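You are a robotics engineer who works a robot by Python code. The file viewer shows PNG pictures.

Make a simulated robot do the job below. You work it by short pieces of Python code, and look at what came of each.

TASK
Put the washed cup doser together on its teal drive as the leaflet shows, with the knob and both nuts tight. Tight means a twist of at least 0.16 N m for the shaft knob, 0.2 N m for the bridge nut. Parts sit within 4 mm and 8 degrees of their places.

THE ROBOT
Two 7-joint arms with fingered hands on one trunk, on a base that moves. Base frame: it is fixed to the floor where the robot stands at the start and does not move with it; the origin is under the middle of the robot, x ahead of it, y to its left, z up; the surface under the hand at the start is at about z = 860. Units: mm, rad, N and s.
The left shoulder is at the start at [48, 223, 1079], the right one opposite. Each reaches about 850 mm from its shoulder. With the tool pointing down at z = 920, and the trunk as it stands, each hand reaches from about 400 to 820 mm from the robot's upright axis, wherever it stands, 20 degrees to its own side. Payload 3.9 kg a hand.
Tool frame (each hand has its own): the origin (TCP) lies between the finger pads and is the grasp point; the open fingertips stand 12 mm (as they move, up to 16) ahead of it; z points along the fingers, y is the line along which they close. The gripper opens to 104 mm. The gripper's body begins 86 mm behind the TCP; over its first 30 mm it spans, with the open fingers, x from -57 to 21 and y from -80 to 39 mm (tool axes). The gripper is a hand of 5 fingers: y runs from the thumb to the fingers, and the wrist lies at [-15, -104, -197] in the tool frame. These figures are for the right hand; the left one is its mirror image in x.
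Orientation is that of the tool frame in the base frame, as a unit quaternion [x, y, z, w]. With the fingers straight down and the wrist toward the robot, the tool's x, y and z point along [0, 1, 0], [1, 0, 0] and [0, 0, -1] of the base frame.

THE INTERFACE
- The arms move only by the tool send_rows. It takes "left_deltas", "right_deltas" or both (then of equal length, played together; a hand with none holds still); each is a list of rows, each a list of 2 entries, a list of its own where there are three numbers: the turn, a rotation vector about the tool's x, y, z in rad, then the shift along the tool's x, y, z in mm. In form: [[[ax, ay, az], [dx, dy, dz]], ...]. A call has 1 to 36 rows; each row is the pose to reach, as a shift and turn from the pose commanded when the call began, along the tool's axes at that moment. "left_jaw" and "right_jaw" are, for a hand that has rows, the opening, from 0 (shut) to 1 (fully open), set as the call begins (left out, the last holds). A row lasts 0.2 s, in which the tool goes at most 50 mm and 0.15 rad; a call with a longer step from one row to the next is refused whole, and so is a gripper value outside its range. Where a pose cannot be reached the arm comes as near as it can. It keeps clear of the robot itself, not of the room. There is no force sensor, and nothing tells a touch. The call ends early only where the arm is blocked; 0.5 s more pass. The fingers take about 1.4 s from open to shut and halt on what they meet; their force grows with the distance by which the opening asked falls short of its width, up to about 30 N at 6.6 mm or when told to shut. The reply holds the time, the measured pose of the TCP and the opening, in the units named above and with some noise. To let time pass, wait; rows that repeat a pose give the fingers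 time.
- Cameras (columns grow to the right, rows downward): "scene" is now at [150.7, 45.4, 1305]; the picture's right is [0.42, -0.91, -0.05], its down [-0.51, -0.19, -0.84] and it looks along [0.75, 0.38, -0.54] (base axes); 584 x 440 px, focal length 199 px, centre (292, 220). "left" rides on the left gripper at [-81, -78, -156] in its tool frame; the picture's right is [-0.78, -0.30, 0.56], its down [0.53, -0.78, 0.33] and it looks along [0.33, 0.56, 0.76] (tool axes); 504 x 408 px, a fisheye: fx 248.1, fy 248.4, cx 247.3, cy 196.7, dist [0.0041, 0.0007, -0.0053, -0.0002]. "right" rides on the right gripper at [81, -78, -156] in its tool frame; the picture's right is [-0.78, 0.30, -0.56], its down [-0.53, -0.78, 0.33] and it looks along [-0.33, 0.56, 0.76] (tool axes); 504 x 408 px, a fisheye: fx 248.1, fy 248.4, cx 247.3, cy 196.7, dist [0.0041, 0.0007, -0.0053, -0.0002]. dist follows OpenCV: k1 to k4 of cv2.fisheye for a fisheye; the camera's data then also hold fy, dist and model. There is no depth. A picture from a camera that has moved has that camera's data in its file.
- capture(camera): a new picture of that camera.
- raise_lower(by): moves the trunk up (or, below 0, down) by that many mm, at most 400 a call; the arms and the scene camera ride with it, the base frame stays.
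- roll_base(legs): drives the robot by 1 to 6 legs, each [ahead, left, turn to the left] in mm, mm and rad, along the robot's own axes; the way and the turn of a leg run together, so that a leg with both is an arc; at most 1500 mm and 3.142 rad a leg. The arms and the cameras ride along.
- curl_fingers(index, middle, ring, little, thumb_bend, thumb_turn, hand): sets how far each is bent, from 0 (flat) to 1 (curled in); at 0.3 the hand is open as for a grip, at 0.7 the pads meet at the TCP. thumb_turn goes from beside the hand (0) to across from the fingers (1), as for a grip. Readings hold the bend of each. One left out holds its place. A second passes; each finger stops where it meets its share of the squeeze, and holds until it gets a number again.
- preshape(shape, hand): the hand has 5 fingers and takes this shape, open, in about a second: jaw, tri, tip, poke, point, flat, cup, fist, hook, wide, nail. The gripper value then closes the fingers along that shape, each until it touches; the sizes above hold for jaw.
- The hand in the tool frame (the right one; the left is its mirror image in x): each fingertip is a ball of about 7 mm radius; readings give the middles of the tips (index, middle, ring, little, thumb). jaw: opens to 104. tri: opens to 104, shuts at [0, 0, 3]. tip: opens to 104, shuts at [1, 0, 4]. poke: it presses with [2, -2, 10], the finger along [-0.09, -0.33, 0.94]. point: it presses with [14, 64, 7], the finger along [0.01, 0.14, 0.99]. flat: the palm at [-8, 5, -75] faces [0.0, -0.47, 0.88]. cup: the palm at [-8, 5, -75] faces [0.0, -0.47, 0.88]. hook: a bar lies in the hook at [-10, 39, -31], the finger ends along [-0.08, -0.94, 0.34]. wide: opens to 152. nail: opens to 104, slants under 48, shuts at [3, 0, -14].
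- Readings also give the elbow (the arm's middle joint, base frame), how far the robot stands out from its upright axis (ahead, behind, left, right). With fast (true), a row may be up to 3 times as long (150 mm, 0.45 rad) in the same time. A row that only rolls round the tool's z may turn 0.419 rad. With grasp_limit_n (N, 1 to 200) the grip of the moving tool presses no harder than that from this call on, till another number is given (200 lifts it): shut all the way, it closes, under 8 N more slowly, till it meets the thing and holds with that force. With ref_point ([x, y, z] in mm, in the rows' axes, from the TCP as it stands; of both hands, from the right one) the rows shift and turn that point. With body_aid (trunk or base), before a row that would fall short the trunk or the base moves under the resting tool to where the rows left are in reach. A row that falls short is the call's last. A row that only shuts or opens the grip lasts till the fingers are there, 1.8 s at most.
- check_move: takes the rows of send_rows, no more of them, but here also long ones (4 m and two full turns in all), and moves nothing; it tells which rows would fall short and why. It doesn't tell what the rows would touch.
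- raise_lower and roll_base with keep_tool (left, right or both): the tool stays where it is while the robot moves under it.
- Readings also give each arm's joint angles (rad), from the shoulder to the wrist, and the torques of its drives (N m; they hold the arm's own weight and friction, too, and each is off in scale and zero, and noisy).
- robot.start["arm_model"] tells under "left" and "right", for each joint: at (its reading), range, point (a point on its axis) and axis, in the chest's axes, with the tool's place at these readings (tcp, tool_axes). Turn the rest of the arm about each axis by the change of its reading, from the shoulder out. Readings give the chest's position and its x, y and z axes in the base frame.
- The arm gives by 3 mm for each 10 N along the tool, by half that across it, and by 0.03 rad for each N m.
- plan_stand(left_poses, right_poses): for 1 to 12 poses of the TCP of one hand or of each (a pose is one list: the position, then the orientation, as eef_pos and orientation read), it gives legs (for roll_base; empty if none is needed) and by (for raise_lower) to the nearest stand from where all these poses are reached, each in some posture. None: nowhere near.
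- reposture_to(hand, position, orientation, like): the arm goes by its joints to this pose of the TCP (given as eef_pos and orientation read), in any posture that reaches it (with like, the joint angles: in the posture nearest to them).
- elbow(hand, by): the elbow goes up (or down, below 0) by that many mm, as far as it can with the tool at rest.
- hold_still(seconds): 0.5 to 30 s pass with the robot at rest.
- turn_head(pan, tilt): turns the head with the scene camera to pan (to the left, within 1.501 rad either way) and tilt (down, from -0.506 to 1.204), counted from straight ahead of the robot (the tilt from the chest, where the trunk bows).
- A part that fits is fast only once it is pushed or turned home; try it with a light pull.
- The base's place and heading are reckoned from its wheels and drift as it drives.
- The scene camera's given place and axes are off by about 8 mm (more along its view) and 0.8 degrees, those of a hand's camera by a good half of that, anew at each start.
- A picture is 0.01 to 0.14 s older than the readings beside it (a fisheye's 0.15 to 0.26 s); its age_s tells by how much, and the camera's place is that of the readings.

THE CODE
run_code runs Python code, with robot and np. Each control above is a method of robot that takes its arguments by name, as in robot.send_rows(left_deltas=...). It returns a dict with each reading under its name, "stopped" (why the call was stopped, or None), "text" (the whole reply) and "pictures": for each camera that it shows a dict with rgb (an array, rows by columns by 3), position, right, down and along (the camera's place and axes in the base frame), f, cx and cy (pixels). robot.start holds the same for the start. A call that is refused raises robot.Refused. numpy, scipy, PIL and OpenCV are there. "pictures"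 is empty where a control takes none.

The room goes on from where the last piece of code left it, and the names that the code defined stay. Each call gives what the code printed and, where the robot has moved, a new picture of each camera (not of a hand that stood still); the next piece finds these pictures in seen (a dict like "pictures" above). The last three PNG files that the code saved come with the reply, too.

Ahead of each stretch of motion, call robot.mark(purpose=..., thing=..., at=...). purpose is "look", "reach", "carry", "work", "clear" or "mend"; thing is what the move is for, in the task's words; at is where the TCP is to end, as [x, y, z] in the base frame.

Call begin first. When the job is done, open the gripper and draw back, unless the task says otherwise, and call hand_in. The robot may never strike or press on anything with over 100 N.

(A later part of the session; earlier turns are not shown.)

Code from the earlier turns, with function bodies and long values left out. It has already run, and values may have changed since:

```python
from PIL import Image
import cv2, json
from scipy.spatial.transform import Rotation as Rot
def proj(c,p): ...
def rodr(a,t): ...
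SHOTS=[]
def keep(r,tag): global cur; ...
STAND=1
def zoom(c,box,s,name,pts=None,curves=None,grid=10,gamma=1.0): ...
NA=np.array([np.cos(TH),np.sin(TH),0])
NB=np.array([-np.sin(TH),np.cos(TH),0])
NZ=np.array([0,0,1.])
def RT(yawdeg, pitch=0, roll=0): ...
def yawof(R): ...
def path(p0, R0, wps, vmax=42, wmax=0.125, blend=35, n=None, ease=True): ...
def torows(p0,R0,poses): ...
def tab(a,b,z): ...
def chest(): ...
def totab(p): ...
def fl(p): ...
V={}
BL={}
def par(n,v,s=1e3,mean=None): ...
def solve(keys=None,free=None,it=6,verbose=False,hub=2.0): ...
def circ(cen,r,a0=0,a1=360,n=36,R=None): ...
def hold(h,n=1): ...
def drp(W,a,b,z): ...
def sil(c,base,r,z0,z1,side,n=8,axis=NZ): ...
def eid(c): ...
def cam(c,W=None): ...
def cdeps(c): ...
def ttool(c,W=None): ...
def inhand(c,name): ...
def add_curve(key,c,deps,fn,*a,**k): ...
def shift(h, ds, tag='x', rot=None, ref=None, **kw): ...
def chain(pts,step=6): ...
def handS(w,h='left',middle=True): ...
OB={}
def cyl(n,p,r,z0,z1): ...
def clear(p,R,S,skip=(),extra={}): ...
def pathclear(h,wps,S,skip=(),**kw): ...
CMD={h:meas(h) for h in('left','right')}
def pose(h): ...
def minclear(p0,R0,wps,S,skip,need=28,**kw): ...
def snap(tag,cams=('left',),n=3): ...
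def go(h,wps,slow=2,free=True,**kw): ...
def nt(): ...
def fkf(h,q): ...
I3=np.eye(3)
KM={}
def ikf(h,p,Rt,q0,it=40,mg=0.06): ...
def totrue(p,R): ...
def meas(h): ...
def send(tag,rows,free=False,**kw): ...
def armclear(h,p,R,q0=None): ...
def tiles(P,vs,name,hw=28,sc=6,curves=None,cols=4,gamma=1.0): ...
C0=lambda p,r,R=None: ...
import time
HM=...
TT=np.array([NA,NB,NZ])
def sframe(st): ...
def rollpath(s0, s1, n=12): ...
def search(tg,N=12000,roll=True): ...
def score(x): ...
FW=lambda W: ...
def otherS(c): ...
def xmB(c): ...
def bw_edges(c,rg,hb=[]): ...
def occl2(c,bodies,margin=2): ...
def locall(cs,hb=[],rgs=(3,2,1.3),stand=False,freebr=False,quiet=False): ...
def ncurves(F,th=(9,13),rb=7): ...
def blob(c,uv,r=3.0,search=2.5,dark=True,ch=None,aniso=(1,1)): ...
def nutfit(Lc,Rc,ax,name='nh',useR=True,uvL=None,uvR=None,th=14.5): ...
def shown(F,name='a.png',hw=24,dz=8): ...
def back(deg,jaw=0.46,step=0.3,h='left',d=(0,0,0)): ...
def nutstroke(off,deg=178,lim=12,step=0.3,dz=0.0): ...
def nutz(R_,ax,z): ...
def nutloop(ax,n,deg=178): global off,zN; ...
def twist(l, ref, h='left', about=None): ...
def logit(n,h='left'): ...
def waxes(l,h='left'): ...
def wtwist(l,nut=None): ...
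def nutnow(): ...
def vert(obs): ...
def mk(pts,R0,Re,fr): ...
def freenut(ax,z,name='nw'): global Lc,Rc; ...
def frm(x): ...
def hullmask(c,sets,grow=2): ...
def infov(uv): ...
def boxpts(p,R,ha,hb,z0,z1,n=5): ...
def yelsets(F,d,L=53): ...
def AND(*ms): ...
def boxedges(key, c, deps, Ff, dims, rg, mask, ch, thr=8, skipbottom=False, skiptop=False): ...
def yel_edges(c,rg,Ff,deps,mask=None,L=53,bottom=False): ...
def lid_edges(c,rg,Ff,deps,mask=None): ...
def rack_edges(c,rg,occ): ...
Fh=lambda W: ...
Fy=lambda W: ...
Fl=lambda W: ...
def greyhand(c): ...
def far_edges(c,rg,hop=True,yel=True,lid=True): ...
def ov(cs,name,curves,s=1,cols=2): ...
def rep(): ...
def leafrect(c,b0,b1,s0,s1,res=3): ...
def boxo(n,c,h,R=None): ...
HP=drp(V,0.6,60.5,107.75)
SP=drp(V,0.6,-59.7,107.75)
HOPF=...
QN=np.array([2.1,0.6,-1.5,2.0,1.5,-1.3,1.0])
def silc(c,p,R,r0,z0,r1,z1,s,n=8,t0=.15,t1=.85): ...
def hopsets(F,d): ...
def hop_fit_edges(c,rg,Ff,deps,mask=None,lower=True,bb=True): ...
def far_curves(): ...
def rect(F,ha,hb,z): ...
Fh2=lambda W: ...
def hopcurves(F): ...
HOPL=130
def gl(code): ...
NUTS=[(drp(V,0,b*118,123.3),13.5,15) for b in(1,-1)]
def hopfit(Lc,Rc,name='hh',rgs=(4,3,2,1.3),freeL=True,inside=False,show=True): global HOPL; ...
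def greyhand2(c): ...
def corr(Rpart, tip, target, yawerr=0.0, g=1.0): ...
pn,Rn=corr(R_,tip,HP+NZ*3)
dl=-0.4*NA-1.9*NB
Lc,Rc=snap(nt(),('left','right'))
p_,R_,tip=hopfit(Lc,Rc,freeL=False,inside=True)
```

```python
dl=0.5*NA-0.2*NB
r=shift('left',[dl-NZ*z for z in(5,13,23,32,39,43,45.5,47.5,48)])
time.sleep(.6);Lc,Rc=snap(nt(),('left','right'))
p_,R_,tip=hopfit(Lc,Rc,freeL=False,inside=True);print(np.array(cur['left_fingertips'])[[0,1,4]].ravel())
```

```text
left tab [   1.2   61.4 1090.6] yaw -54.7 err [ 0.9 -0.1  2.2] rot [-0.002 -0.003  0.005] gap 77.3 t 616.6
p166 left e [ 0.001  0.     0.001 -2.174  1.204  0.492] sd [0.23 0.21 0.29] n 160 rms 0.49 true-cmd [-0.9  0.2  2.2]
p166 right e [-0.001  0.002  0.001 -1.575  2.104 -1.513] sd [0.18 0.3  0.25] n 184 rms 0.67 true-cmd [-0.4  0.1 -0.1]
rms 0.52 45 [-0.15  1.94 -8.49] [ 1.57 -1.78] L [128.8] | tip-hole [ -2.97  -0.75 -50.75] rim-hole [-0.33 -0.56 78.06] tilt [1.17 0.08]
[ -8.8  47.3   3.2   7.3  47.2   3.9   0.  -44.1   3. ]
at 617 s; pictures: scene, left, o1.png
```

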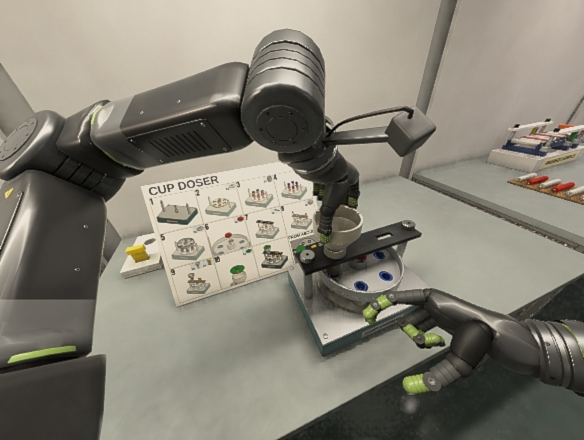

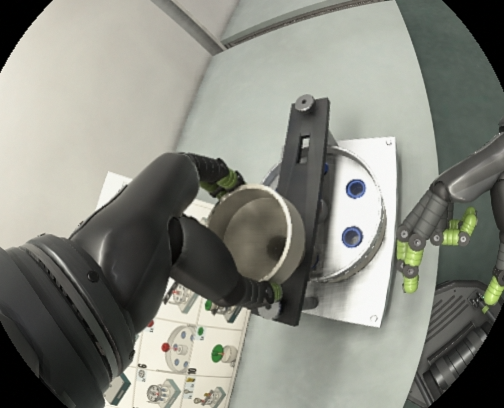

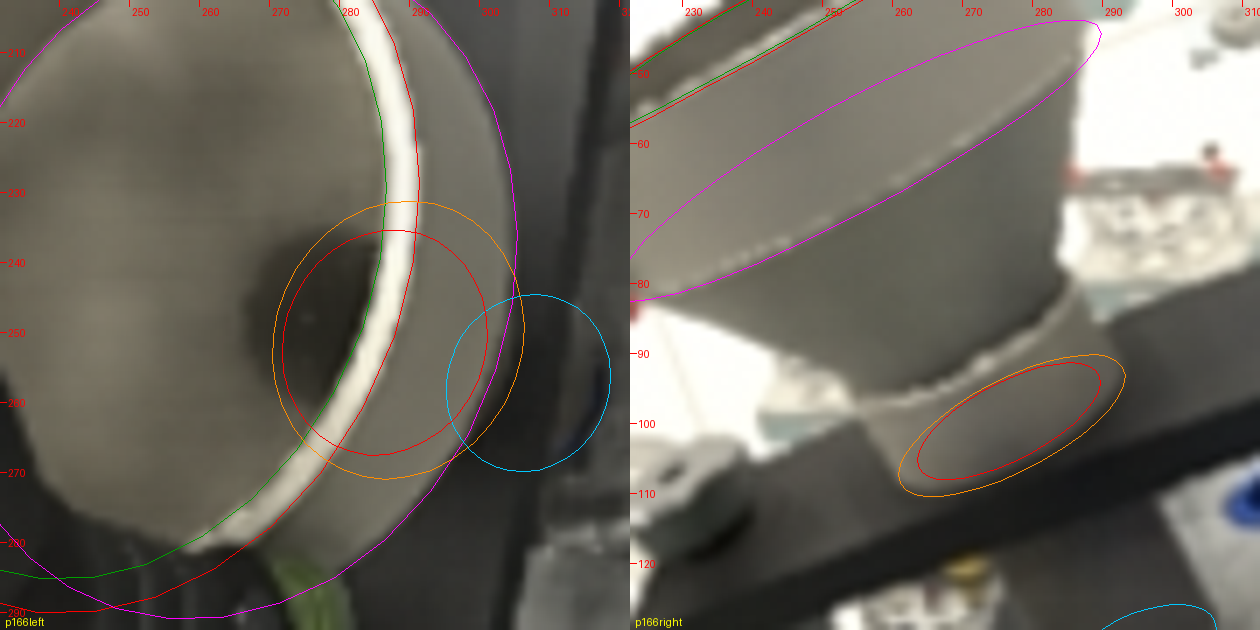

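```python
RIM=HP+NZ*78.06
for k,v in HOPF.items():OB[k]=v
cyl('hF',HP,42.5,RIM[2]-25,RIM[2]);cyl('hF2',HP,36,RIM[2]-45,RIM[2]-25);cyl('hF3',HP,24,HP[2],RIM[2]-45)
ye=V['ye'][:3].copy()
def longrows(ps):
    p0,R0=pose('left');return torows(p0,R0,ps)
RY=RT(-4,0,-8);p0,R0=pose('left')
for nm,p in(('hover',SP+NZ*85),('seat',SP+NZ*14)):
    print(nm,robot.check_move(left_deltas=longrows([(p0+NZ*45,R0),(p,RY)]))['text'][:420])
    print(armclear('left',p,RY)[1:],armclear('left',p,RY,QN)[1:])
print('via far:',robot.check_move(left_deltas=longrows([(p0+NZ*45,R0),(tab(150,500,1100),RT(-25)),(ye+NZ*40,RY),(ye,RY),(ye+NZ*100,RY),(tab(150,500,1100),RY),(tab(-20,200,1180),RY),(SP+NZ*150,RY),(SP+NZ*85,RY),(SP+NZ*14,RY)]))['text'][:700])
```

```text
hover left hand would fall short: row 2 (row 2: joint 2 at its end (1 is at the shoulder); short by 100.0 mm and 0.716 rad; another posture of the arm reaches the last pose; with body_aid the robot looks for a place from which the rows are in reach)
left fingertips at the last pose, as now bent (base frame): [[596.0, 182.0, 1103.0], [592.0, 198.0, 1100.0], [536.0, 212.0, 1167.0], [532.0, 224.0, 1171.0], [505.0, 169.0, 1102
(array([  96.,  370., 1230.]), array([-1.08,  2.56,  1.83,  1.74,  1.36, -1.97,  2.15]), np.float64(0.554)) (array([  32.,  259., 1257.]), array([ 2.3 ,  0.19, -1.63,  1.48,  1.5 , -1.81,  1.95]), np.float64(0.0))
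seat left hand would fall short: row 2 (row 2: joint 2 at its end (1 is at the shoulder); short by 123.0 mm and 0.698 rad; another posture of the arm reaches the last pose; with body_aid the robot looks for a place from which the rows are in reach)
left fingertips at the last pose, as now bent (base frame): [[597.0, 182.0, 1032.0], [593.0, 198.0, 1029.0], [537.0, 212.0, 1096.0], [532.0, 224.0, 1100.0], [505.0, 169.0, 1031
(array([ 116.,  351., 1176.]), array([-0.85,  2.56,  1.35,  1.8 ,  1.53, -1.66,  2.31]), np.float64(0.581)) (array([  52.,  252., 1222.]), array([ 2.18,  0.21, -1.66,  1.62,  1.41, -1.76,  2.07]), np.float64(0.0))
via far: left hand would fall short: row 7, 8, 9, 10 (row 7: joint 1, 6 at its end (1 is at the shoulder); short by 309.0 mm and 0.0 rad; another posture of the arm reaches the last pose; with body_aid the robot looks for a place from which the rows are in reach)
left fingertips at the last pose, as now bent (base frame): [[597.0, 182.0, 1032.0], [593.0, 198.0, 1029.0], [537.0, 212.0, 1096.0], [532.0, 224.0, 1100.0], [505.0, 169.0, 1031.0]]
at 617 s; pictures: scene
```

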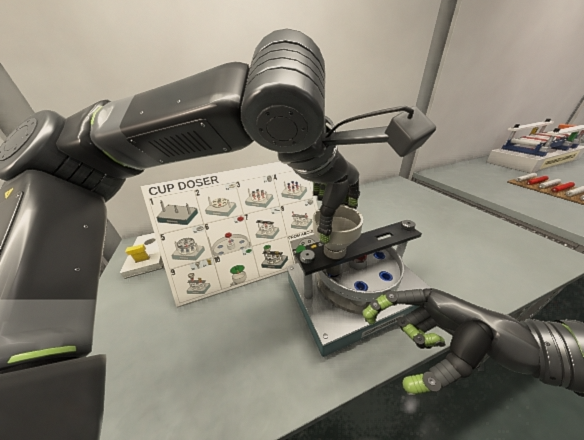

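```python
for yaw in(-90,-120,-150,-184):
    R=RT(yaw,0,-8 if yaw==-184 else 0)
    ck=robot.check_move(left_deltas=longrows([(p0+NZ*60,R0),(tab(0,60,1200),RT(-90)),(SP+NZ*170,R),(SP+NZ*85,R),(SP+NZ*14,R)]))['text']
    print(yaw,ck[:230].split('\n')[0],armclear('left',SP+NZ*14,R)[2:],armclear('left',SP+NZ*85,R)[2:])
print(KM['left']['rg'].round(2).tolist())
def fkw(q):
    cp,cr=totrue(*chest());pos,Rc_,pts,_=fkf('left',np.array(q));return cp+cr@pos,cr@Rc_,(cr@pts.T).T+cp
def ikw(p,R,q0):
    cp,cr=totrue(*chest());q,e,_=ikf('left',cr.T@(p-cp),cr.T@R,q0,200,0.03);return q,e
def track(wps,q0,start=None):
    p0,R0=pose('left') if start is None else start;q=np.array(q0);o=[]
    for p,R in path(p0,R0,wps):q,e=ikw(p,R,q);o.append((q,e))
    return o
def jsim(qa,qb,S):
    pa,Ra,_=fkw(qa);pb,Rb,_=fkw(qb);dev=0;low=1e9;m=(1e9,None);tilt=0;P=[]
    for t in np.linspace(0,1,25):
        p,R,pts=fkw(qa+(qb-qa)*t);u=(pb-pa)/max(1e-6,np.linalg.norm(pb-pa));s=np.clip((p-pa)@u,0,np.linalg.norm(pb-pa));dev=max(dev,np.linalg.norm(p-pa-u*s));low=min(low,p[2]-min(pa[2],pb[2]))
        m=min(m,clear(p,R,S),key=lambda t:t[0]);tilt=max(tilt,np.degrees(np.arccos(-R[2,2])));P.append(totab(p).round())
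    return 'dev %.0f low %.0f clear %.0f %s tilt %.0f'%(dev,low,m[0],m[1],tilt),np.array(P)[::4].tolist()
qc=np.array(cur['left_joint angles'])
for P1,y1 in(((10,250,1160),-45),((60,450,1130),-30),((120,560,1100),-20),((230,600,1080),-10)):
    o=track([(p0+NZ*50,R0),(tab(*P1),RT(y1))],qc);qa=o[-1][0]
    for P2,y2 in(((200,600,1090),-10),((331,560,1040),-4)):
        qb,e=ikw(tab(*P2),RT(y2),np.array([2.08,1.4,-1.58,1.4,1.18,-1.33,0.43]))
        print(P1,qa.round(2),'%.3f'%o[-1][1],'->',P2,qb.round(2),'%.3f'%e,jsim(qa,qb,handS(40))[0])
```

```text
-90 left hand would fall short: row 3, 4, 5 (row 3: joint 2 at its end (1 is at the shoulder); short by 77.0 mm and 0.0 rad; another posture of the arm reaches the last pose; with body_aid the robot looks for a place from which the ro (array([-1.09,  2.56,  1.6 ,  1.7 ,  1.63, -1.12,  0.46]), np.float64(0.114)) (array([-0.98,  2.56,  1.65,  1.58,  1.73, -1.21,  0.42]), np.float64(0.219))
-120 left hand would fall short: row 3, 4, 5 (row 3: joint 2 at its end (1 is at the shoulder); short by 77.0 mm and 0.332 rad; another posture of the arm reaches the last pose; with body_aid the robot looks for a place from which the  (array([-0.94,  2.56,  1.31,  1.54,  2.21, -0.95, -0.37]), np.float64(0.166)) (array([-1.09,  2.56,  1.76,  1.41,  1.97, -1.26, -0.22]), np.float64(0.272))
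-150 left hand would fall short: row 3, 4, 5 (row 3: joint 2 at its end (1 is at the shoulder); short by 81.0 mm and 0.698 rad; another posture of the arm reaches the last pose; with body_aid the robot looks for a place from which the  (array([-1.14,  2.56,  1.64,  1.44,  2.25, -1.28, -0.89]), np.float64(0.207)) (array([-1.1 ,  2.56,  1.73,  1.24,  2.23, -1.39, -0.78]), np.float64(0.441))
-184 left hand would fall short: row 3, 4, 5 (row 3: joint 2 at its end (1 is at the shoulder); short by 91.0 mm and 1.257 rad; another posture of the arm reaches the last pose; with body_aid the robot looks for a place from which the  (array([-1.14,  2.56,  1.55,  1.46,  2.45, -1.55, -1.41]), np.float64(0.425)) (array([-0.97,  2.56,  1.4 ,  1.08,  2.6 , -1.58, -1.29]), np.float64(0.727))
[[-1.15, 2.97], [-0.4, 2.57], [-2.57, 2.57], [0.03, 2.51], [-2.86, 2.86], [-2.01, 2.01], [-3.0, 3.0]]
code252:18: RuntimeWarning: invalid value encountered in arccos
  m=min(m,clear(p,R,S),key=lambda t:t[0]);tilt=max(tilt,np.degrees(np.arccos(-R[2,2])));P.append(totab(p).round())
(10, 250, 1160) [-0.53  2.01  1.76  2.19  1.92 -1.83  1.12] 0.001 -> (200, 600, 1090) [ 2.25  1.95 -1.07  1.83  1.33 -1.98  0.25] 0.000 dev 108 low 0 clear 121 hF tilt 16
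(10, 250, 1160) [-0.53  2.01  1.76  2.19  1.92 -1.83  1.12] 0.001 -> (331, 560, 1040) [ 2.24  1.78 -1.43  1.56  1.18 -1.63  0.34] 0.001 dev 110 low 0 clear 65 leaflet tilt 10
(60, 450, 1130) [ 1.67  1.91 -0.38  2.22  1.95 -1.93  0.68] 0.002 -> (200, 600, 1090) [ 2.25  1.95 -1.07  1.83  1.33 -1.98  0.25] 0.000 dev 23 low 0 clear 114 leaflet tilt 3
(60, 450, 1130) [ 1.67  1.91 -0.38  2.22  1.95 -1.93  0.68] 0.002 -> (331, 560, 1040) [ 2.24  1.78 -1.43  1.56  1.18 -1.63  0.34] 0.001 dev 40 low 0 clear 46 leaflet tilt 8
(120, 560, 1100) [-1.08  1.08  2.31  2.04  1.66 -1.98  0.34] 0.001 -> (200, 600, 1090) [ 2.25  1.95 -1.07  1.83  1.33 -1.98  0.25] 0.000 dev 163 low -13 clear 28 leaflet tilt 14
(120, 560, 1100) [-1.08  1.08  2.31  2.04  1.66 -1.98  0.34] 0.001 -> (331, 560, 1040) [ 2.24  1.78 -1.43  1.56  1.18 -1.63  0.34] 0.001 dev 174 low 0 clear -11 leaflet tilt 11
(230, 600, 1080) [-0.8   1.22  1.94  1.76  1.26 -1.93  0.2 ] 0.001 -> (200, 600, 1090) [ 2.25  1.95 -1.07  1.83  1.33 -1.98  0.25] 0.000 dev 158 low -3 clear 17 leaflet tilt 15
(230, 600, 1080) [-0.8   1.22  1.94  1.76  1.26 -1.93  0.2 ] 0.001 -> (331, 560, 1040) [ 2.24  1.78 -1.43  1.56  1.18 -1.63  0.34] 0.001 dev 133 low 0 clear 39 leaflet tilt 8
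at 617 s; pictures: scene
```

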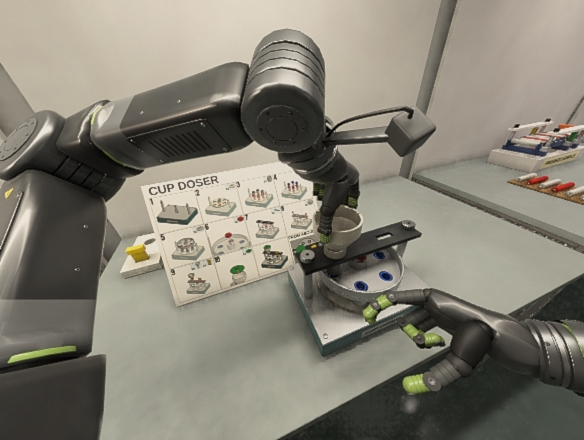

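```python
p0,R0=pose('left');P1=tab(10,250,1160)
w=[(p0+NZ*55,R0),(P1,RT(-45))]
ps=path(p0+NZ*3,R0,w,vmax=45);ps=[(p0+NZ*1.5,R0),(p0+NZ*2.5,R0),(p0+NZ*3,R0),(p0+NZ*12,R0)]+[x for x in ps if x[0][2]>p0[2]+20]
print([ '%.0f'%clear(p,R,handS(59))[0] for p,R in ps],[totab(p).round().tolist() for p,R in ps])
rows=torows(p0,R0,ps);ck=robot.check_move(left_deltas=rows)['text'];assert 'every row is in reach' in ck,ck
robot.mark(purpose='clear',thing='hopper',at=fl(P1))
r=send('x',{'left_deltas':rows},free=True,left_jaw=1.0)
qa=np.array(cur['left_joint angles']);print(qa)
for P2,y2 in(((200,600,1090),-10),((280,590,1070),-4),((331,560,1040),-4),((331,540,1010),-4)):
    qb,e=ikw(tab(*P2),RT(y2,0,-8),np.array([2.08,1.4,-1.58,1.4,1.18,-1.33,0.43]));print(P2,qb.round(2),'%.3f'%e,jsim(qa,qb,handS(59)))
```

```text
['9', '9', '9', '9', '13', '34', '39', '46', '75', '101', '113'] [[0.0, 62.0, 1090.0], [0.0, 62.0, 1091.0], [0.0, 62.0, 1091.0], [0.0, 62.0, 1100.0], [0.0, 62.0, 1113.0], [1.0, 77.0, 1143.0], [3.0, 119.0, 1149.0], [6.0, 163.0, 1152.0], [8.0, 206.0, 1156.0], [9.0, 237.0, 1159.0], [10.0, 250.0, 1160.0]]
left tab [  10.1  249.  1157. ] yaw -45.1 err [ 0.1 -1.  -3. ] rot [ 0.001 -0.003 -0.001] gap 103.8 t 620.0
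[-0.494  2.018  1.707  2.203  1.918 -1.81   1.119]
(200, 600, 1090) [ 2.34  1.96 -1.11  1.76  1.39 -1.98  0.27] 0.000 ('dev 115 low 0 clear 110 hF tilt 15', [[8.0, 247.0, 1159.0], [58.0, 292.0, 1197.0], [99.0, 365.0, 1228.0], [129.0, 454.0, 1234.0], [151.0, 536.0, 1207.0], [173.0, 588.0, 1152.0], [200.0, 600.0, 1090.0]])
(280, 590, 1070) [ 2.31  1.87 -1.28  1.6   1.27 -1.77  0.31] 0.000 ('dev 119 low 0 clear 106 leaflet tilt 12', [[8.0, 247.0, 1159.0], [69.0, 286.0, 1197.0], [126.0, 357.0, 1226.0], [173.0, 445.0, 1228.0], [211.0, 526.0, 1194.0], [246.0, 577.0, 1135.0], [280.0, 590.0, 1070.0]])
(331, 560, 1040) [ 2.23  1.81 -1.41  1.51  1.29 -1.58  0.35] 0.001 ('dev 116 low 0 clear 73 leaflet tilt 11', [[8.0, 247.0, 1159.0], [75.0, 280.0, 1193.0], [142.0, 345.0, 1215.0], [201.0, 426.0, 1209.0], [251.0, 500.0, 1169.0], [293.0, 545.0, 1106.0], [331.0, 560.0, 1040.0]])
(331, 540, 1010) [ 2.18  1.84 -1.48  1.59  1.3  -1.47  0.43] 0.001 ('dev 116 low -0 clear 52 leaflet tilt 10', [[8.0, 247.0, 1159.0], [73.0, 275.0, 1186.0], [141.0, 334.0, 1203.0], [203.0, 411.0, 1194.0], [253.0, 483.0, 1152.0], [295.0, 528.0, 1085.0], [331.0, 540.0, 1010.0]])
at 620 s; pictures: scene, left
```

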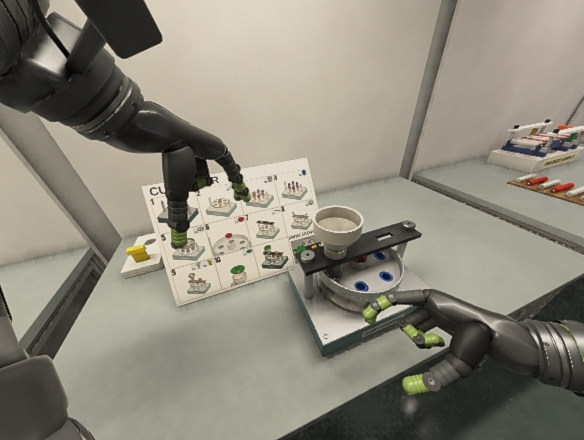

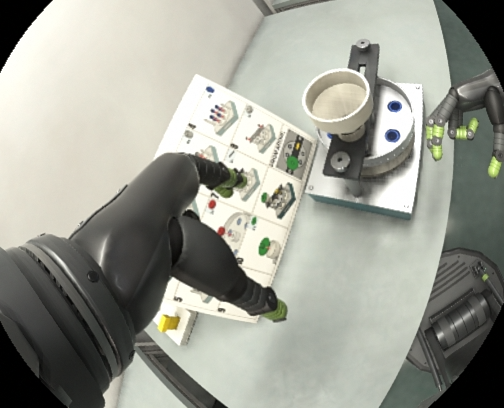

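```python
P2=tab(250,590,1085);R2y=RT(-6,0,-6)
qb,e=ikw(P2,R2y,np.array([2.08,1.4,-1.58,1.4,1.18,-1.33,0.43]));print(qb.round(2),e,jsim(qa,qb,handS(59)))
for t in np.linspace(0,1,9):
    p,R,pts=fkw(qa+(qb-qa)*t);S_=np.array(chain([(*pts[1],60),(*pts[3],55),(*pts[5],45)],25))
    print(totab(pts[1]).round(),totab(pts[3]).round(),totab(pts[5]).round(),clear(np.zeros(3),I3,S_))
# other ends that the robot might pick
for s in(1.8,2.0,2.5,2.7):
    q0=qb.copy();q0[0]=s;q0[2]-=(s-qb[0]);q1,e=ikw(P2,R2y,q0);print(q1.round(2),'%.3f'%e,jsim(qa,q1,handS(59))[0])
```

```text
[ 2.34  1.88 -1.23  1.68  1.28 -1.89  0.3 ] 5.9406695275289104e-05 ('dev 113 low 0 clear 110 hF tilt 13', [[8.0, 247.0, 1159.0], [66.0, 290.0, 1197.0], [117.0, 364.0, 1226.0], [157.0, 452.0, 1229.0], [189.0, 530.0, 1198.0], [219.0, 578.0, 1143.0], [250.0, 590.0, 1085.0]])
[-189.  420. 1077.] [  77.  560. 1208.] [ -56.  331. 1356.] (np.float64(201.61736442668087), 'leaflet')
[-189.  420. 1077.] [  47.  594. 1225.] [ -46.  348. 1376.] (np.float64(249.47795536822434), 'leaflet')
[-189.  420. 1077.] [  16.  629. 1224.] [ -29.  381. 1393.] (np.float64(274.23632476798224), 'bridge')
[-189.  420. 1077.] [ -11.  662. 1208.] [  -8.  429. 1402.] (np.float64(274.2229094245326), 'bridge')
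[-189.  420. 1077.] [ -31.  688. 1180.] [  17.  486. 1400.] (np.float64(274.2126586817299), 'bridge')
[-189.  420. 1077.] [ -42.  706. 1143.] [  45.  543. 1383.] (np.float64(274.20684570208897), 'bridge')
[-189.  420. 1077.] [ -43.  712. 1102.] [  77.  592. 1354.] (np.float64(274.2061925191132), 'bridge')
[-189.  420. 1077.] [ -34.  708. 1065.] [ 112.  624. 1316.] (np.float64(274.2107802673382), 'bridge')
[-189.  420. 1077.] [ -17.  696. 1034.] [ 150.  636. 1280.] (np.float64(250.26636221497486), 'leaflet')
[ 1.88  1.97 -0.97  1.68  1.44 -1.7   0.34] 0.001 dev 103 low 0 clear 88 leaflet tilt 10
[ 2.02  1.93 -1.04  1.68  1.39 -1.76  0.33] 0.000 dev 106 low 0 clear 97 leaflet tilt 11
[ 2.5   1.87 -1.33  1.68  1.23 -1.94  0.28] 0.000 dev 116 low 0 clear 110 hF tilt 14
[ 2.64  1.86 -1.42  1.68  1.18 -1.98  0.27] 0.001 dev 119 low 0 clear 110 hF tilt 15
at 620 s; pictures: none, as the robot has not moved
```

```python
Pq=tab(-40,760,1100);o=[]
for s in SHOTS:
    cc=cam(s);d=Pq-cc['position'];D=np.linalg.norm(d)
    if d@cc['along']>0.45*D:
        uv=proj(cc,Pq)
        if 20<uv[0]<s['rgb'].shape[1]-20 and 10<uv[1]<s['rgb'].shape[0]-20:o.append((s['tag'],s['cam'],round(D),uv.round().tolist(),s))
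print(len(o),[x[:4] for x in o[::max(1,len(o)//14)]])
sel=o[::max(1,len(o)//4)][:4]
im=Image.new('RGB',(1168,880))
for i,x in enumerate(sel):
    s=x[4];cc=cam(s);ln=[proj(cc,np.linspace(tab(-40,760,860),tab(-40,760,1250),12)),proj(cc,np.linspace(tab(-150,648,860),tab(520,648,860),22))]
    im.paste(zoom(s,(0,0,s['rgb'].shape[1],s['rgb'].shape[0]),1,None,curves=ln,grid=0),(i%2*584,i//2*440))
im.save('o1.png')
```

```text
83 [('start', 'left', 734, [111.0, 368.0]), ('p41', 'scene', 701, [161.0, 180.0]), ('p91', 'left', 880, [44.0, 169.0]), ('p99', 'left', 878, [59.0, 129.0]), ('p104', 'left', 878, [58.0, 127.0]), ('p115', 'left', 678, [41.0, 356.0]), ('p118', 'right', 812, [39.0, 202.0]), ('p121', 'left', 988, [25.0, 274.0]), ('p124', 'left', 989, [24.0, 272.0]), ('p126', 'right', 813, [39.0, 202.0]), ('p129', 'left', 990, [24.0, 272.0]), ('p131', 'right', 813, [39.0, 202.0]), ('p136', 'right', 810, [38.0, 202.0]), ('p145', 'right', 811, [38.0, 202.0]), ('p150', 'right', 812, [39.0, 202.0]), ('p155', 'right', 812, [39.0, 202.0]), ('p164', 'right', 811, [38.0, 203.0])]
at 620 s; pictures: o1.png
```

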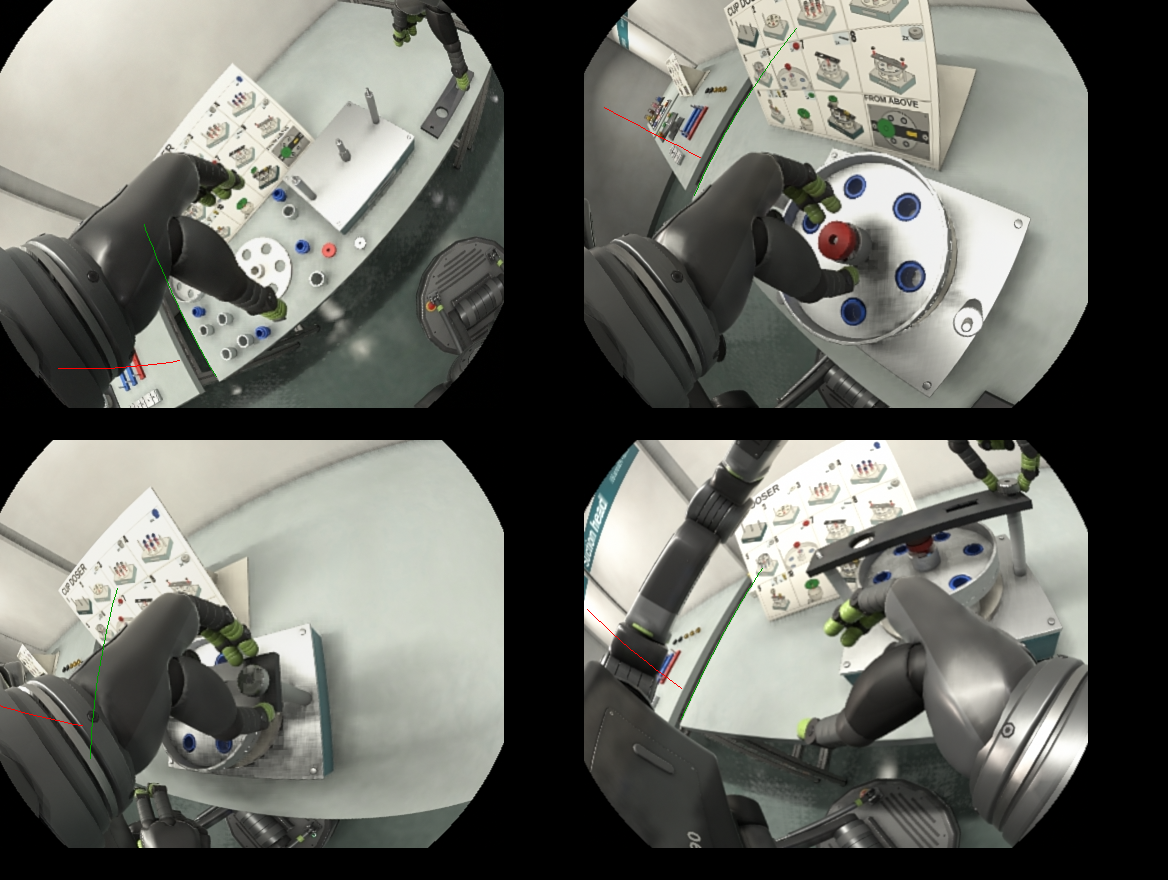

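```python
def togiven(p,R):
    S_=V['s%d'%STAND];Rz=rodr(NZ,S_[2]);return Rz.T@(p-[S_[0],S_[1],0]),Rz.T@R
robot.mark(purpose='reach',thing='yellow scraper',at=fl(ye-NZ*1.5))
pg,Rg=togiven(P2,R2y)
r=robot.reposture_to(hand='left',position=fl(pg),orientation=[float(x) for x in Rot.from_matrix(Rg).as_quat()],like=[float(x) for x in qb]);keep(r,'x')
print(r['text'][:300],r.get('stopped'));pm,Rm=meas('left');print(totab(pm).round(1),yawof(Rm),cur['left_joint angles'],(TT@(pm-P2)).round(1))
CMD['left']=(P2+0.3*(pm-P2),R2y)
RY=RT(-4,0,-8);GY=ye-NZ*1.5-NB*2
w=[(GY+NZ*55+NB*12,RY),(GY+NZ*24,RY)]
pathclear('left',w,handS(59));pathclear('left',w,handS(26))
p0,R0=pose('left')
print('all:',robot.check_move(left_deltas=longrows(w+[(GY,RY),(GY+NZ*90+NB*10,RY),(tab(150,530,1090),RY),(tab(0,250,1170),RY),(tab(-10,60,1185),RY),(SP+NZ*150,RY),(SP+NZ*85,RY),(SP+NZ*14,RY)]))['text'][:400])
```

```text
clock: 625.5
left_eef_pos: [586.7, 875.9, 1084.5]
left_orientation: [0.629, 0.775, -0.034, 0.04]
left_finger_gap: 103.8
left_shape: tri
left_bend: [0.3, 0.3, 0.95, 0.96, 0.3, 0.97]
left_fingertips: [[-9.3, 58.3, 3.3], [8.8, 59.3, 3.6], [25.0, -6.8, -54.5], [35.8, -9.5, -61.6], [0.0, -60.0, 2.1]]
lef None
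[ 251.2  590.9 1084.3] -5.978345970680326 [1.833, 1.976, -0.937, 1.693, 1.463, -1.684, 0.358] [ 1.2  0.9 -0.7]
clear 130 101 76 52 33 27
clear 135 102 72 45 26 18
all: left hand would fall short: row 7, 8, 9, 10 (row 7: joint 2 at its end (1 is at the shoulder); short by 60.0 mm and 0.0 rad; another posture of the arm reaches the last pose; with body_aid the robot looks for a place from which the rows are in reach)
left fingertips at the last pose, as now bent (base frame): [[606.0, 184.0, 1034.0], [603.0, 202.0, 1030.0], [533.0, 209.0, 1086.0], [528.0, 220.0, 1
at 626 s; pictures: scene, left
```

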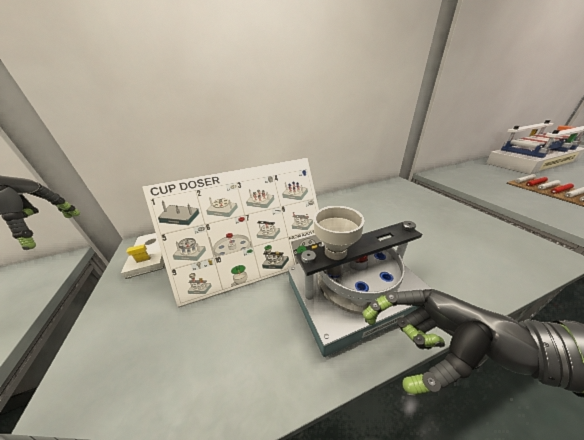

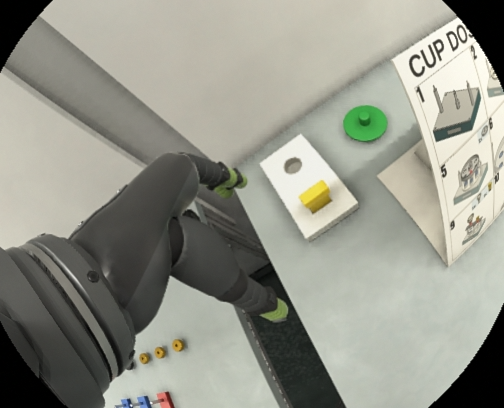

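```python
def tryback(vias,pre=None):
    pre=w+[(GY,RY),(GY+NZ*45,RY)] if pre is None else pre
    ws=pre+[(tab(*v[:3]),RT(v[3],0,-8)) for v in vias]+[(SP+NZ*150,RY),(SP+NZ*85,RY),(SP+NZ*14,RY)]
    t=robot.check_move(left_deltas=longrows(ws))['text'].split('\n')[0];return t[:110]
for z1,z2,y1,y2 in((980,1000,-4,-4),(980,1000,-30,-30),(980,1060,-20,-20),(980,1100,-20,-20),(1030,1100,-30,-30),(1000,1100,-50,-50),(980,980,-50,-50),(1050,1150,-60,-60)):
    print(z1,z2,y1,y2,tryback([(140,520,z1,y1),(50,300,z2,y2),(0,150,1180,-15),(0,60,1185,-8)]))
```

```text
980 1000 -4 -4 left hand would fall short: row 6, 7 (row 6: joint 4 at its end (1 is at the shoulder); short by 156.0 mm and 
980 1000 -30 -30 left hand would fall short: row 6, 7 (row 6: joint 4 at its end (1 is at the shoulder); short by 84.0 mm and 0
980 1060 -20 -20 every row is in reach
980 1100 -20 -20 every row is in reach
1030 1100 -30 -30 every row is in reach
1000 1100 -50 -50 every row is in reach
980 980 -50 -50 left hand would fall short: row 6, 7 (row 6: joint 4 at its end (1 is at the shoulder); short by 25.0 mm and 0
1050 1150 -60 -60 every row is in reach
at 626 s; pictures: scene
```

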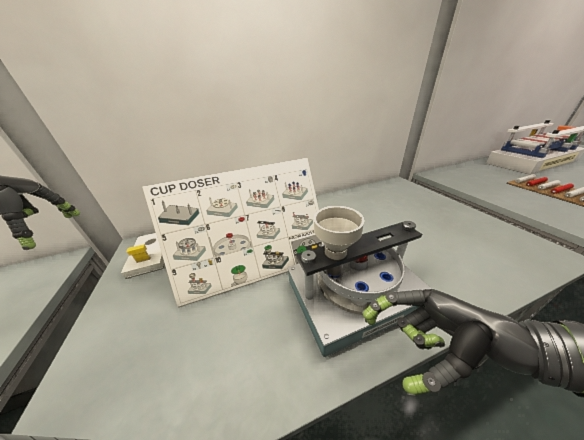

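```python
Y0=snap(nt(),('left',));Y0=Y0[0] if isinstance(Y0,list) else Y0
def far2(c,rg,yel=True,lid=True):return far_edges(c,rg,hop=False,yel=yel,lid=lid)
for rg in(3,2,1.3):
    ks=far2(Y0,rg);sd=solve(keys=ks,free=[eid(Y0)],it=3)
print(V[eid(Y0)].round(3))
ln=[np.linspace(tab(132,411.3,861),tab(276,411.3,1125),20),np.linspace(tab(276,411.3,1125),tab(276,200,1125),12),np.linspace(tab(132,411.3,861),tab(322,411.3,861),12)]
ov([Y0],'o1.png',far_curves()[6:]+ln,3,1)
```

```text
[-0.001  0.002 -0.001 -1.891 -0.405 -0.336]
at 626 s; pictures: o1.png
```

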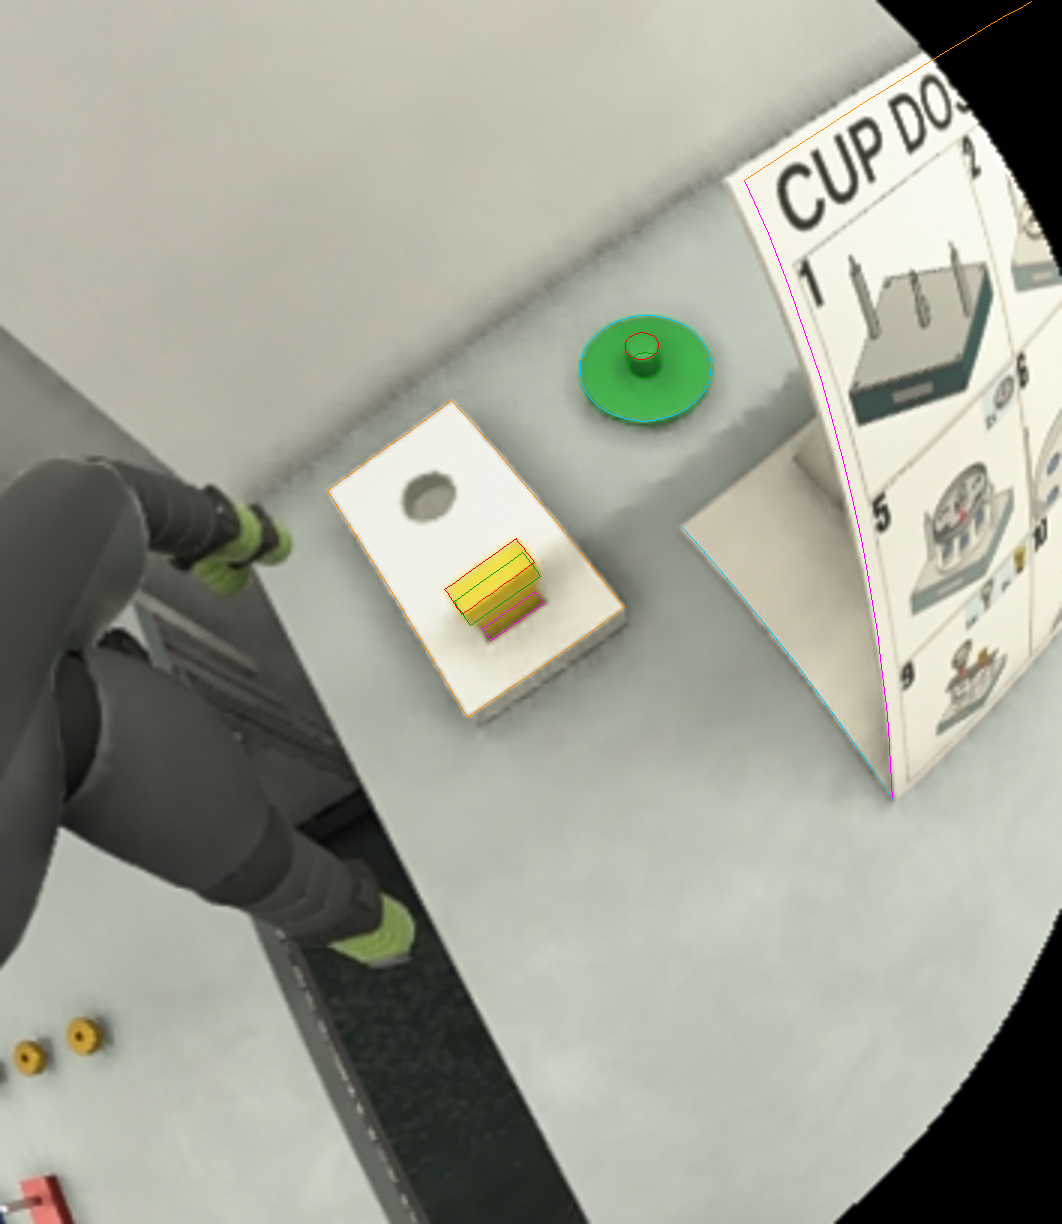

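```python
GY=ye-NZ*1.5
w=[(GY+NZ*55+NB*12,RY),(GY+NZ*22,RY)]
print(clear(GY,RY,handS(26),skip=('yel',)),clear(GY+NZ*22,RY,handS(26),skip=('yel',)),clear(SP+NZ*14.2,RY,handS(20),skip=('bridge',)))
r=go('left',w,left_jaw=0.36)
time.sleep(.6);Y1=snap(nt(),('left',));Y1=Y1[0] if isinstance(Y1,list) else Y1
for rg in(3,2,1.3):
    ks=far2(Y1,rg);sd=solve(keys=ks,free=[eid(Y1)],it=3)
pt,Rt=ttool(Y1);print(V[eid(Y1)].round(3),'head-tool',(TT@(ye-pt)).round(2),'true-cmd',(TT@(pt-pose('left')[0])).round(2),cur['left_joint angles'],np.array(cur['left_fingertips'])[[0,1,4]].ravel())
tiles(ye-NZ*20,[Y1],'o1.png',hw=70,sc=5,curves=far_curves()[6:10],cols=1)
```

```text
(np.float64(23.18994391081165), 'leaflet') (np.float64(27.92538152531027), 'leaflet') (np.float64(18.924870227190297), 'hF')
left tab [331.  520.7 953.5] yaw -4.2 err [-0.6 -1.  -0.4] rot [-0.    -0.001 -0.003] gap 37.1 t 627.5
[-0.     0.002 -0.001 -0.894 -0.364  0.017] head-tool [  0.69   1.26 -19.52] true-cmd [-0.54 -1.01 -0.89] [1.752, 1.906, -1.367, 1.693, 1.382, -1.189, 0.553] [ -9.   26.3   4.8   9.1  26.    3.4   0.4 -26.    3.3]
at 628 s; pictures: scene, left, o1.png
```

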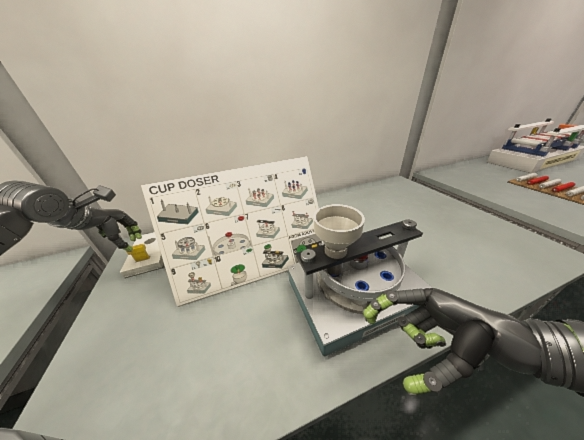

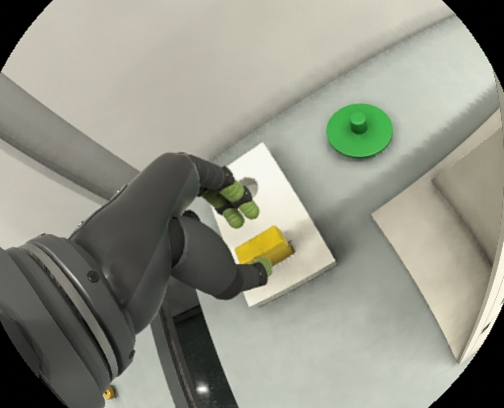

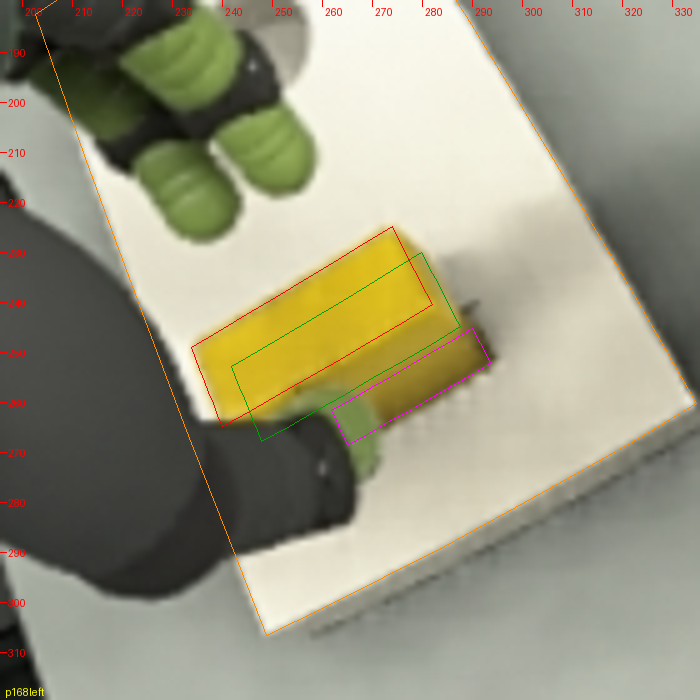

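```python
p,R=pose('left');d=GY-pt
r=go('left',[(p+d*[1,1,1]-0.3*(p-pt),R)],vmax=14,slow=1)
time.sleep(.6);Y2=snap(nt(),('left',));Y2=Y2[0] if isinstance(Y2,list) else Y2
for rg in(3,2,1.3):
    ks=far2(Y2,rg);sd=solve(keys=ks,free=[eid(Y2)],it=3)
pt,Rt=ttool(Y2);print(V[eid(Y2)].round(3),'head-tool',(TT@(ye-pt)).round(2),'true-cmd',(TT@(pt-pose('left')[0])).round(2),cur['left_joint angles'])
tips=pt+np.array(cur['left_fingertips'])[[0,1,4]]@Rt.T;print(((tips-ye)@TT.T).round(1))
```

```text
left tab [331.3 523.  932.3] yaw -4.0 err [-0.7  0.7 -0.2] rot [ 0.001 -0.001 -0.   ] gap 37.6 t 628.6
[-0.001  0.001 -0.002  0.022 -0.938 -0.297] head-tool [ 0.28 -0.6   1.57] true-cmd [-0.47 -0.27 -0.64] [1.731, 1.92, -1.419, 1.7, 1.379, -1.115, 0.56]
[[ 25.3 -10.9  -5.1]
 [ 26.3   7.2  -6.2]
 [-27.3   1.8  -4.5]]
at 629 s; pictures: scene, left
```

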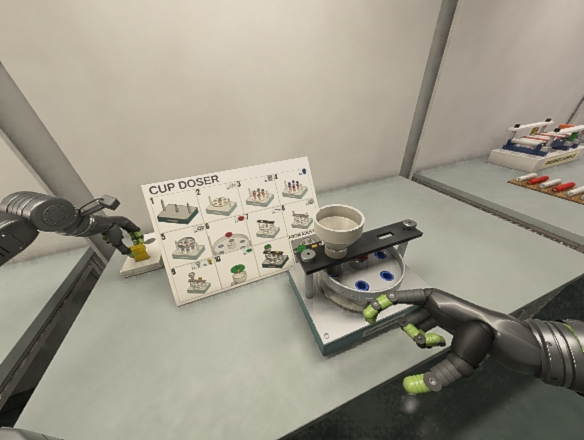

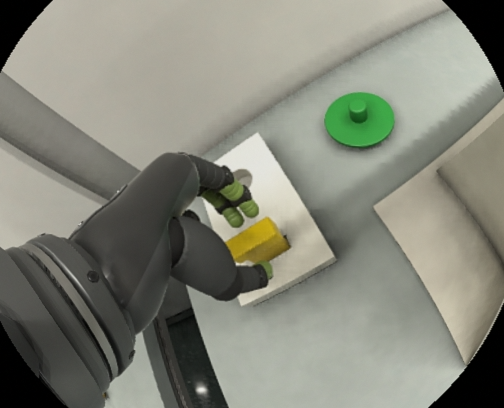

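```python
r=shift('left',[-NZ*0.6+NA*0.3]*4,left_jaw=0.0,grasp_limit_n=12)
print(np.array(cur['left_fingertips'])[[0,1,4]].ravel())
if cur['left_finger_gap']>14:r=send('x',hold('left'),left_jaw=0.0)
robot.mark(purpose='carry',thing='yellow scraper',at=fl(SP+NZ*14))
r=shift('left',[NZ*z for z in(3,9,18,30,42,48)],free=True)
time.sleep(.6);Y3=snap(nt(),('left',));Y3=Y3[0] if isinstance(Y3,list) else Y3
print(np.array(cur['left_fingertips'])[[0,1,4]].ravel(),cur['left_joint angles'])
# in-hand pose with a full rotation vector
def inh6(c,name):
    def f(W):
        x=W[name];p,R=ttool(c,W);return p+R@x[:3],R@Rot.from_rotvec(x[3:]).as_matrix()@M0[name]
    return f
M0={};pt,Rt=ttool(Y2);M0['yh']=Rt.T@Fy(V)[1];par('yh',np.r_[Rt.T@(ye+NZ*.6-pt),0,0,0],[2,2,2,.08,.08,.08]);par('yeL',[68],5)
Fi=inh6(Y3,'yh')
def yelcurves(F):y=V['yed'];return [rect(F,y[0],y[1],0),rect(F,y[0],y[1],-y[2]),rect(F,y[3],y[4],-V['yeL'][0])]
tiles(Fi(V)[0]-NZ*25,[Y3],'o1.png',hw=50,sc=8,curves=yelcurves(Fi(V)),cols=1)
```

```text
left tab [333.  522.4 931.1] yaw -4.2 err [ 0.9 -0.1 -0.8] rot [ 0.001 -0.002 -0.002] gap 13.1 t 630.8
[ -8.7  12.8   4.1   8.6  10.2   4.7   0.1 -16.1   3. ]
left tab [333.5 521.6 980.9] yaw -4.2 err [ 1.4 -0.9  1. ] rot [ 0.    -0.001 -0.002] gap 12.6 t 632.5
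[ -9.   13.1   2.9   7.8  11.2   3.6  -1.1 -15.6   3.2] [1.74, 1.876, -1.271, 1.66, 1.396, -1.271, 0.531]
at 633 s; pictures: scene, left, o1.png
```

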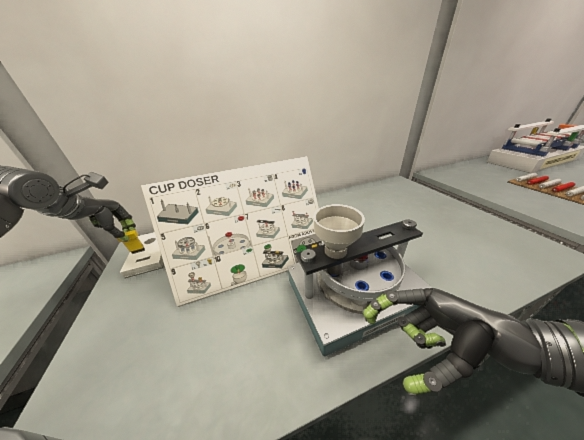

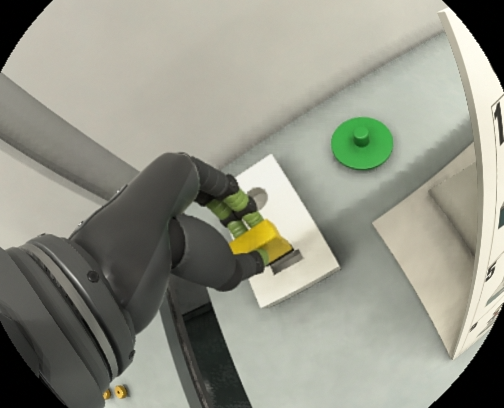

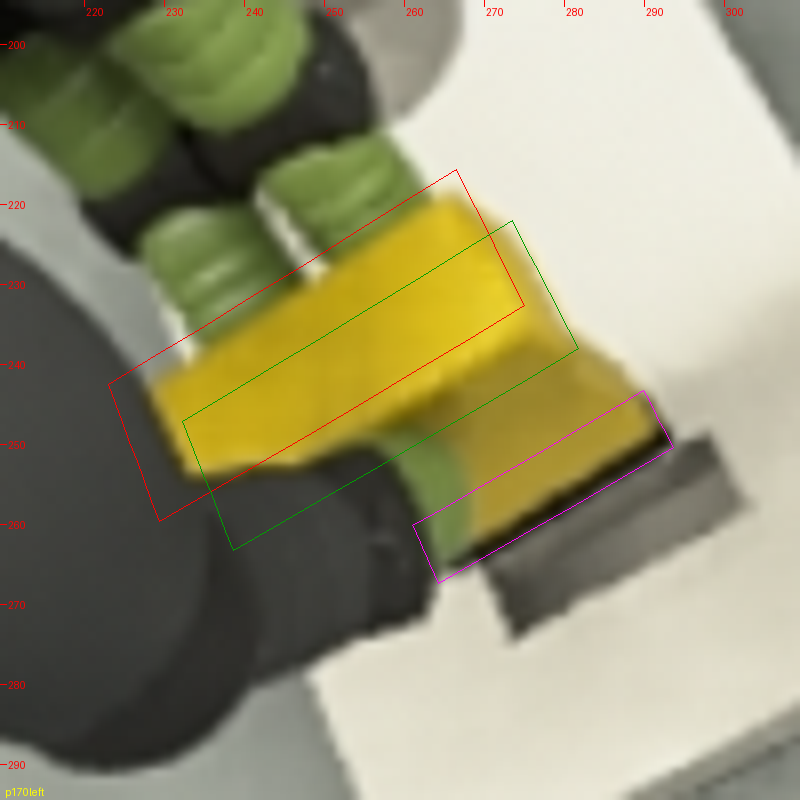

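```python
OB.pop('yel',None)
Fi=inh6(Y3,'yh');V['yh'][:3]+=[0.5,-1.8,0]
def yelS():
    x=V['yh'];Rm=Rot.from_rotvec(x[3:]).as_matrix()@M0['yh']
    return np.array([np.r_[x[:3]+Rm@[0,b,-z],6] for b in(-16,-8,0,8,16) for z in(6,20,35,50,64)])
SY=np.r_[handS(15),yelS()]
p0,R0=pose('left');x=V['yh'];Rm=Rot.from_rotvec(x[3:]).as_matrix()@M0['yh'];tipY=x[:3]+Rm@[0,0,-69]
pe=SP+NZ*13-RY@tipY;print(totab(pe))
for z1,z2,y1 in((1000,1100,-25),(1020,1100,-30),(990,1080,-30),(1030,1120,-40)):
    w=[(tab(250,540,z1-5),RT(-12,0,-8)),(tab(130,520,z1+10),RT(y1,0,-8)),(tab(40,300,z2+15),RT(y1,0,-8)),(tab(0,150,1195),RT(-15,0,-8)),(tab(0,10,1197),RT(-6,0,-8)),(pe+NZ*60,RY),(pe,RY)]
    ps=path(p0,R0,w);print(z1,z2,y1,len(ps),minclear(p0,R0,w,SY,()),robot.check_move(left_deltas=torows(p0,R0,ps+[(pe-NZ*66,RY)]))['text'].split('\n')[0][:150])
pathclear('left',w,SY);
```

```text
[   2.739  -59.659 1100.994]
1000 1100 -25 24 (np.float64(19.603392540961828), 'hF', 24) every row is in reach
1020 1100 -30 24 (np.float64(19.554773004141776), 'hF', 24) every row is in reach
990 1080 -30 24 (np.float64(19.740876091686662), 'hF', 24) every row is in reach
1030 1120 -40 25 (np.float64(19.57108815177665), 'hF', 25) every row is in reach
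clear 31 44 68 94 89 91 95 93 94 96 111 131 151 129 102 72 42 28 29 29 22 22 42 24 12bridge
at 633 s; pictures: scene
```

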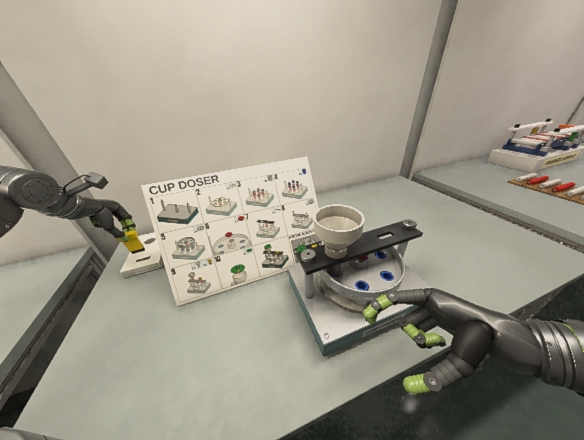

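```python
z1,z2,y1=1005,1100,-30
w=[(tab(250,540,z1-5),RT(-12,0,-8)),(tab(130,520,z1+10),RT(y1,0,-8)),(tab(40,300,z2+15),RT(y1,0,-8)),(tab(0,150,1200),RT(-15,0,-8)),(tab(1,-20,1200),RT(-6,0,-8)),(pe+NZ*55,RY),(pe,RY)]
print(minclear(p0,R0,w,SY,()))
r=go('left',w)
time.sleep(.6);Lc,Rc,Sc=snap(nt(),('left','right','scene'))
print(cur['left_joint angles'],np.array(cur['left_fingertips'])[[0,1,4]].ravel())
Fi=inh6(Lc,'yh');FS=(SP,FW(V)[1]);print(np.round(FW(V)[1],3))
tiles(SP+NZ*30,[Lc,Rc,Sc],'o1.png',hw=52,sc=4,curves=yelcurves(Fi(V)),cols=3)
```

```text
(np.float64(27.285924211684247), 'hF', 24)
left tab [   4.5  -60.8 1101.2] yaw -4.2 err [ 1.7 -1.2  0.2] rot [ 0.004  0.002 -0.004] gap 13.1 t 639.0
[2.416, 0.166, -1.801, 1.48, 1.623, -1.672, 1.943] [ -9.   12.4   2.8   9.9  10.1   3.4  -1.1 -15.6   3.2]
[[ 0.953 -0.303 -0.012]
 [ 0.303  0.953 -0.006]
 [ 0.014  0.002  1.   ]]
at 639 s; pictures: scene, left, o1.png
```

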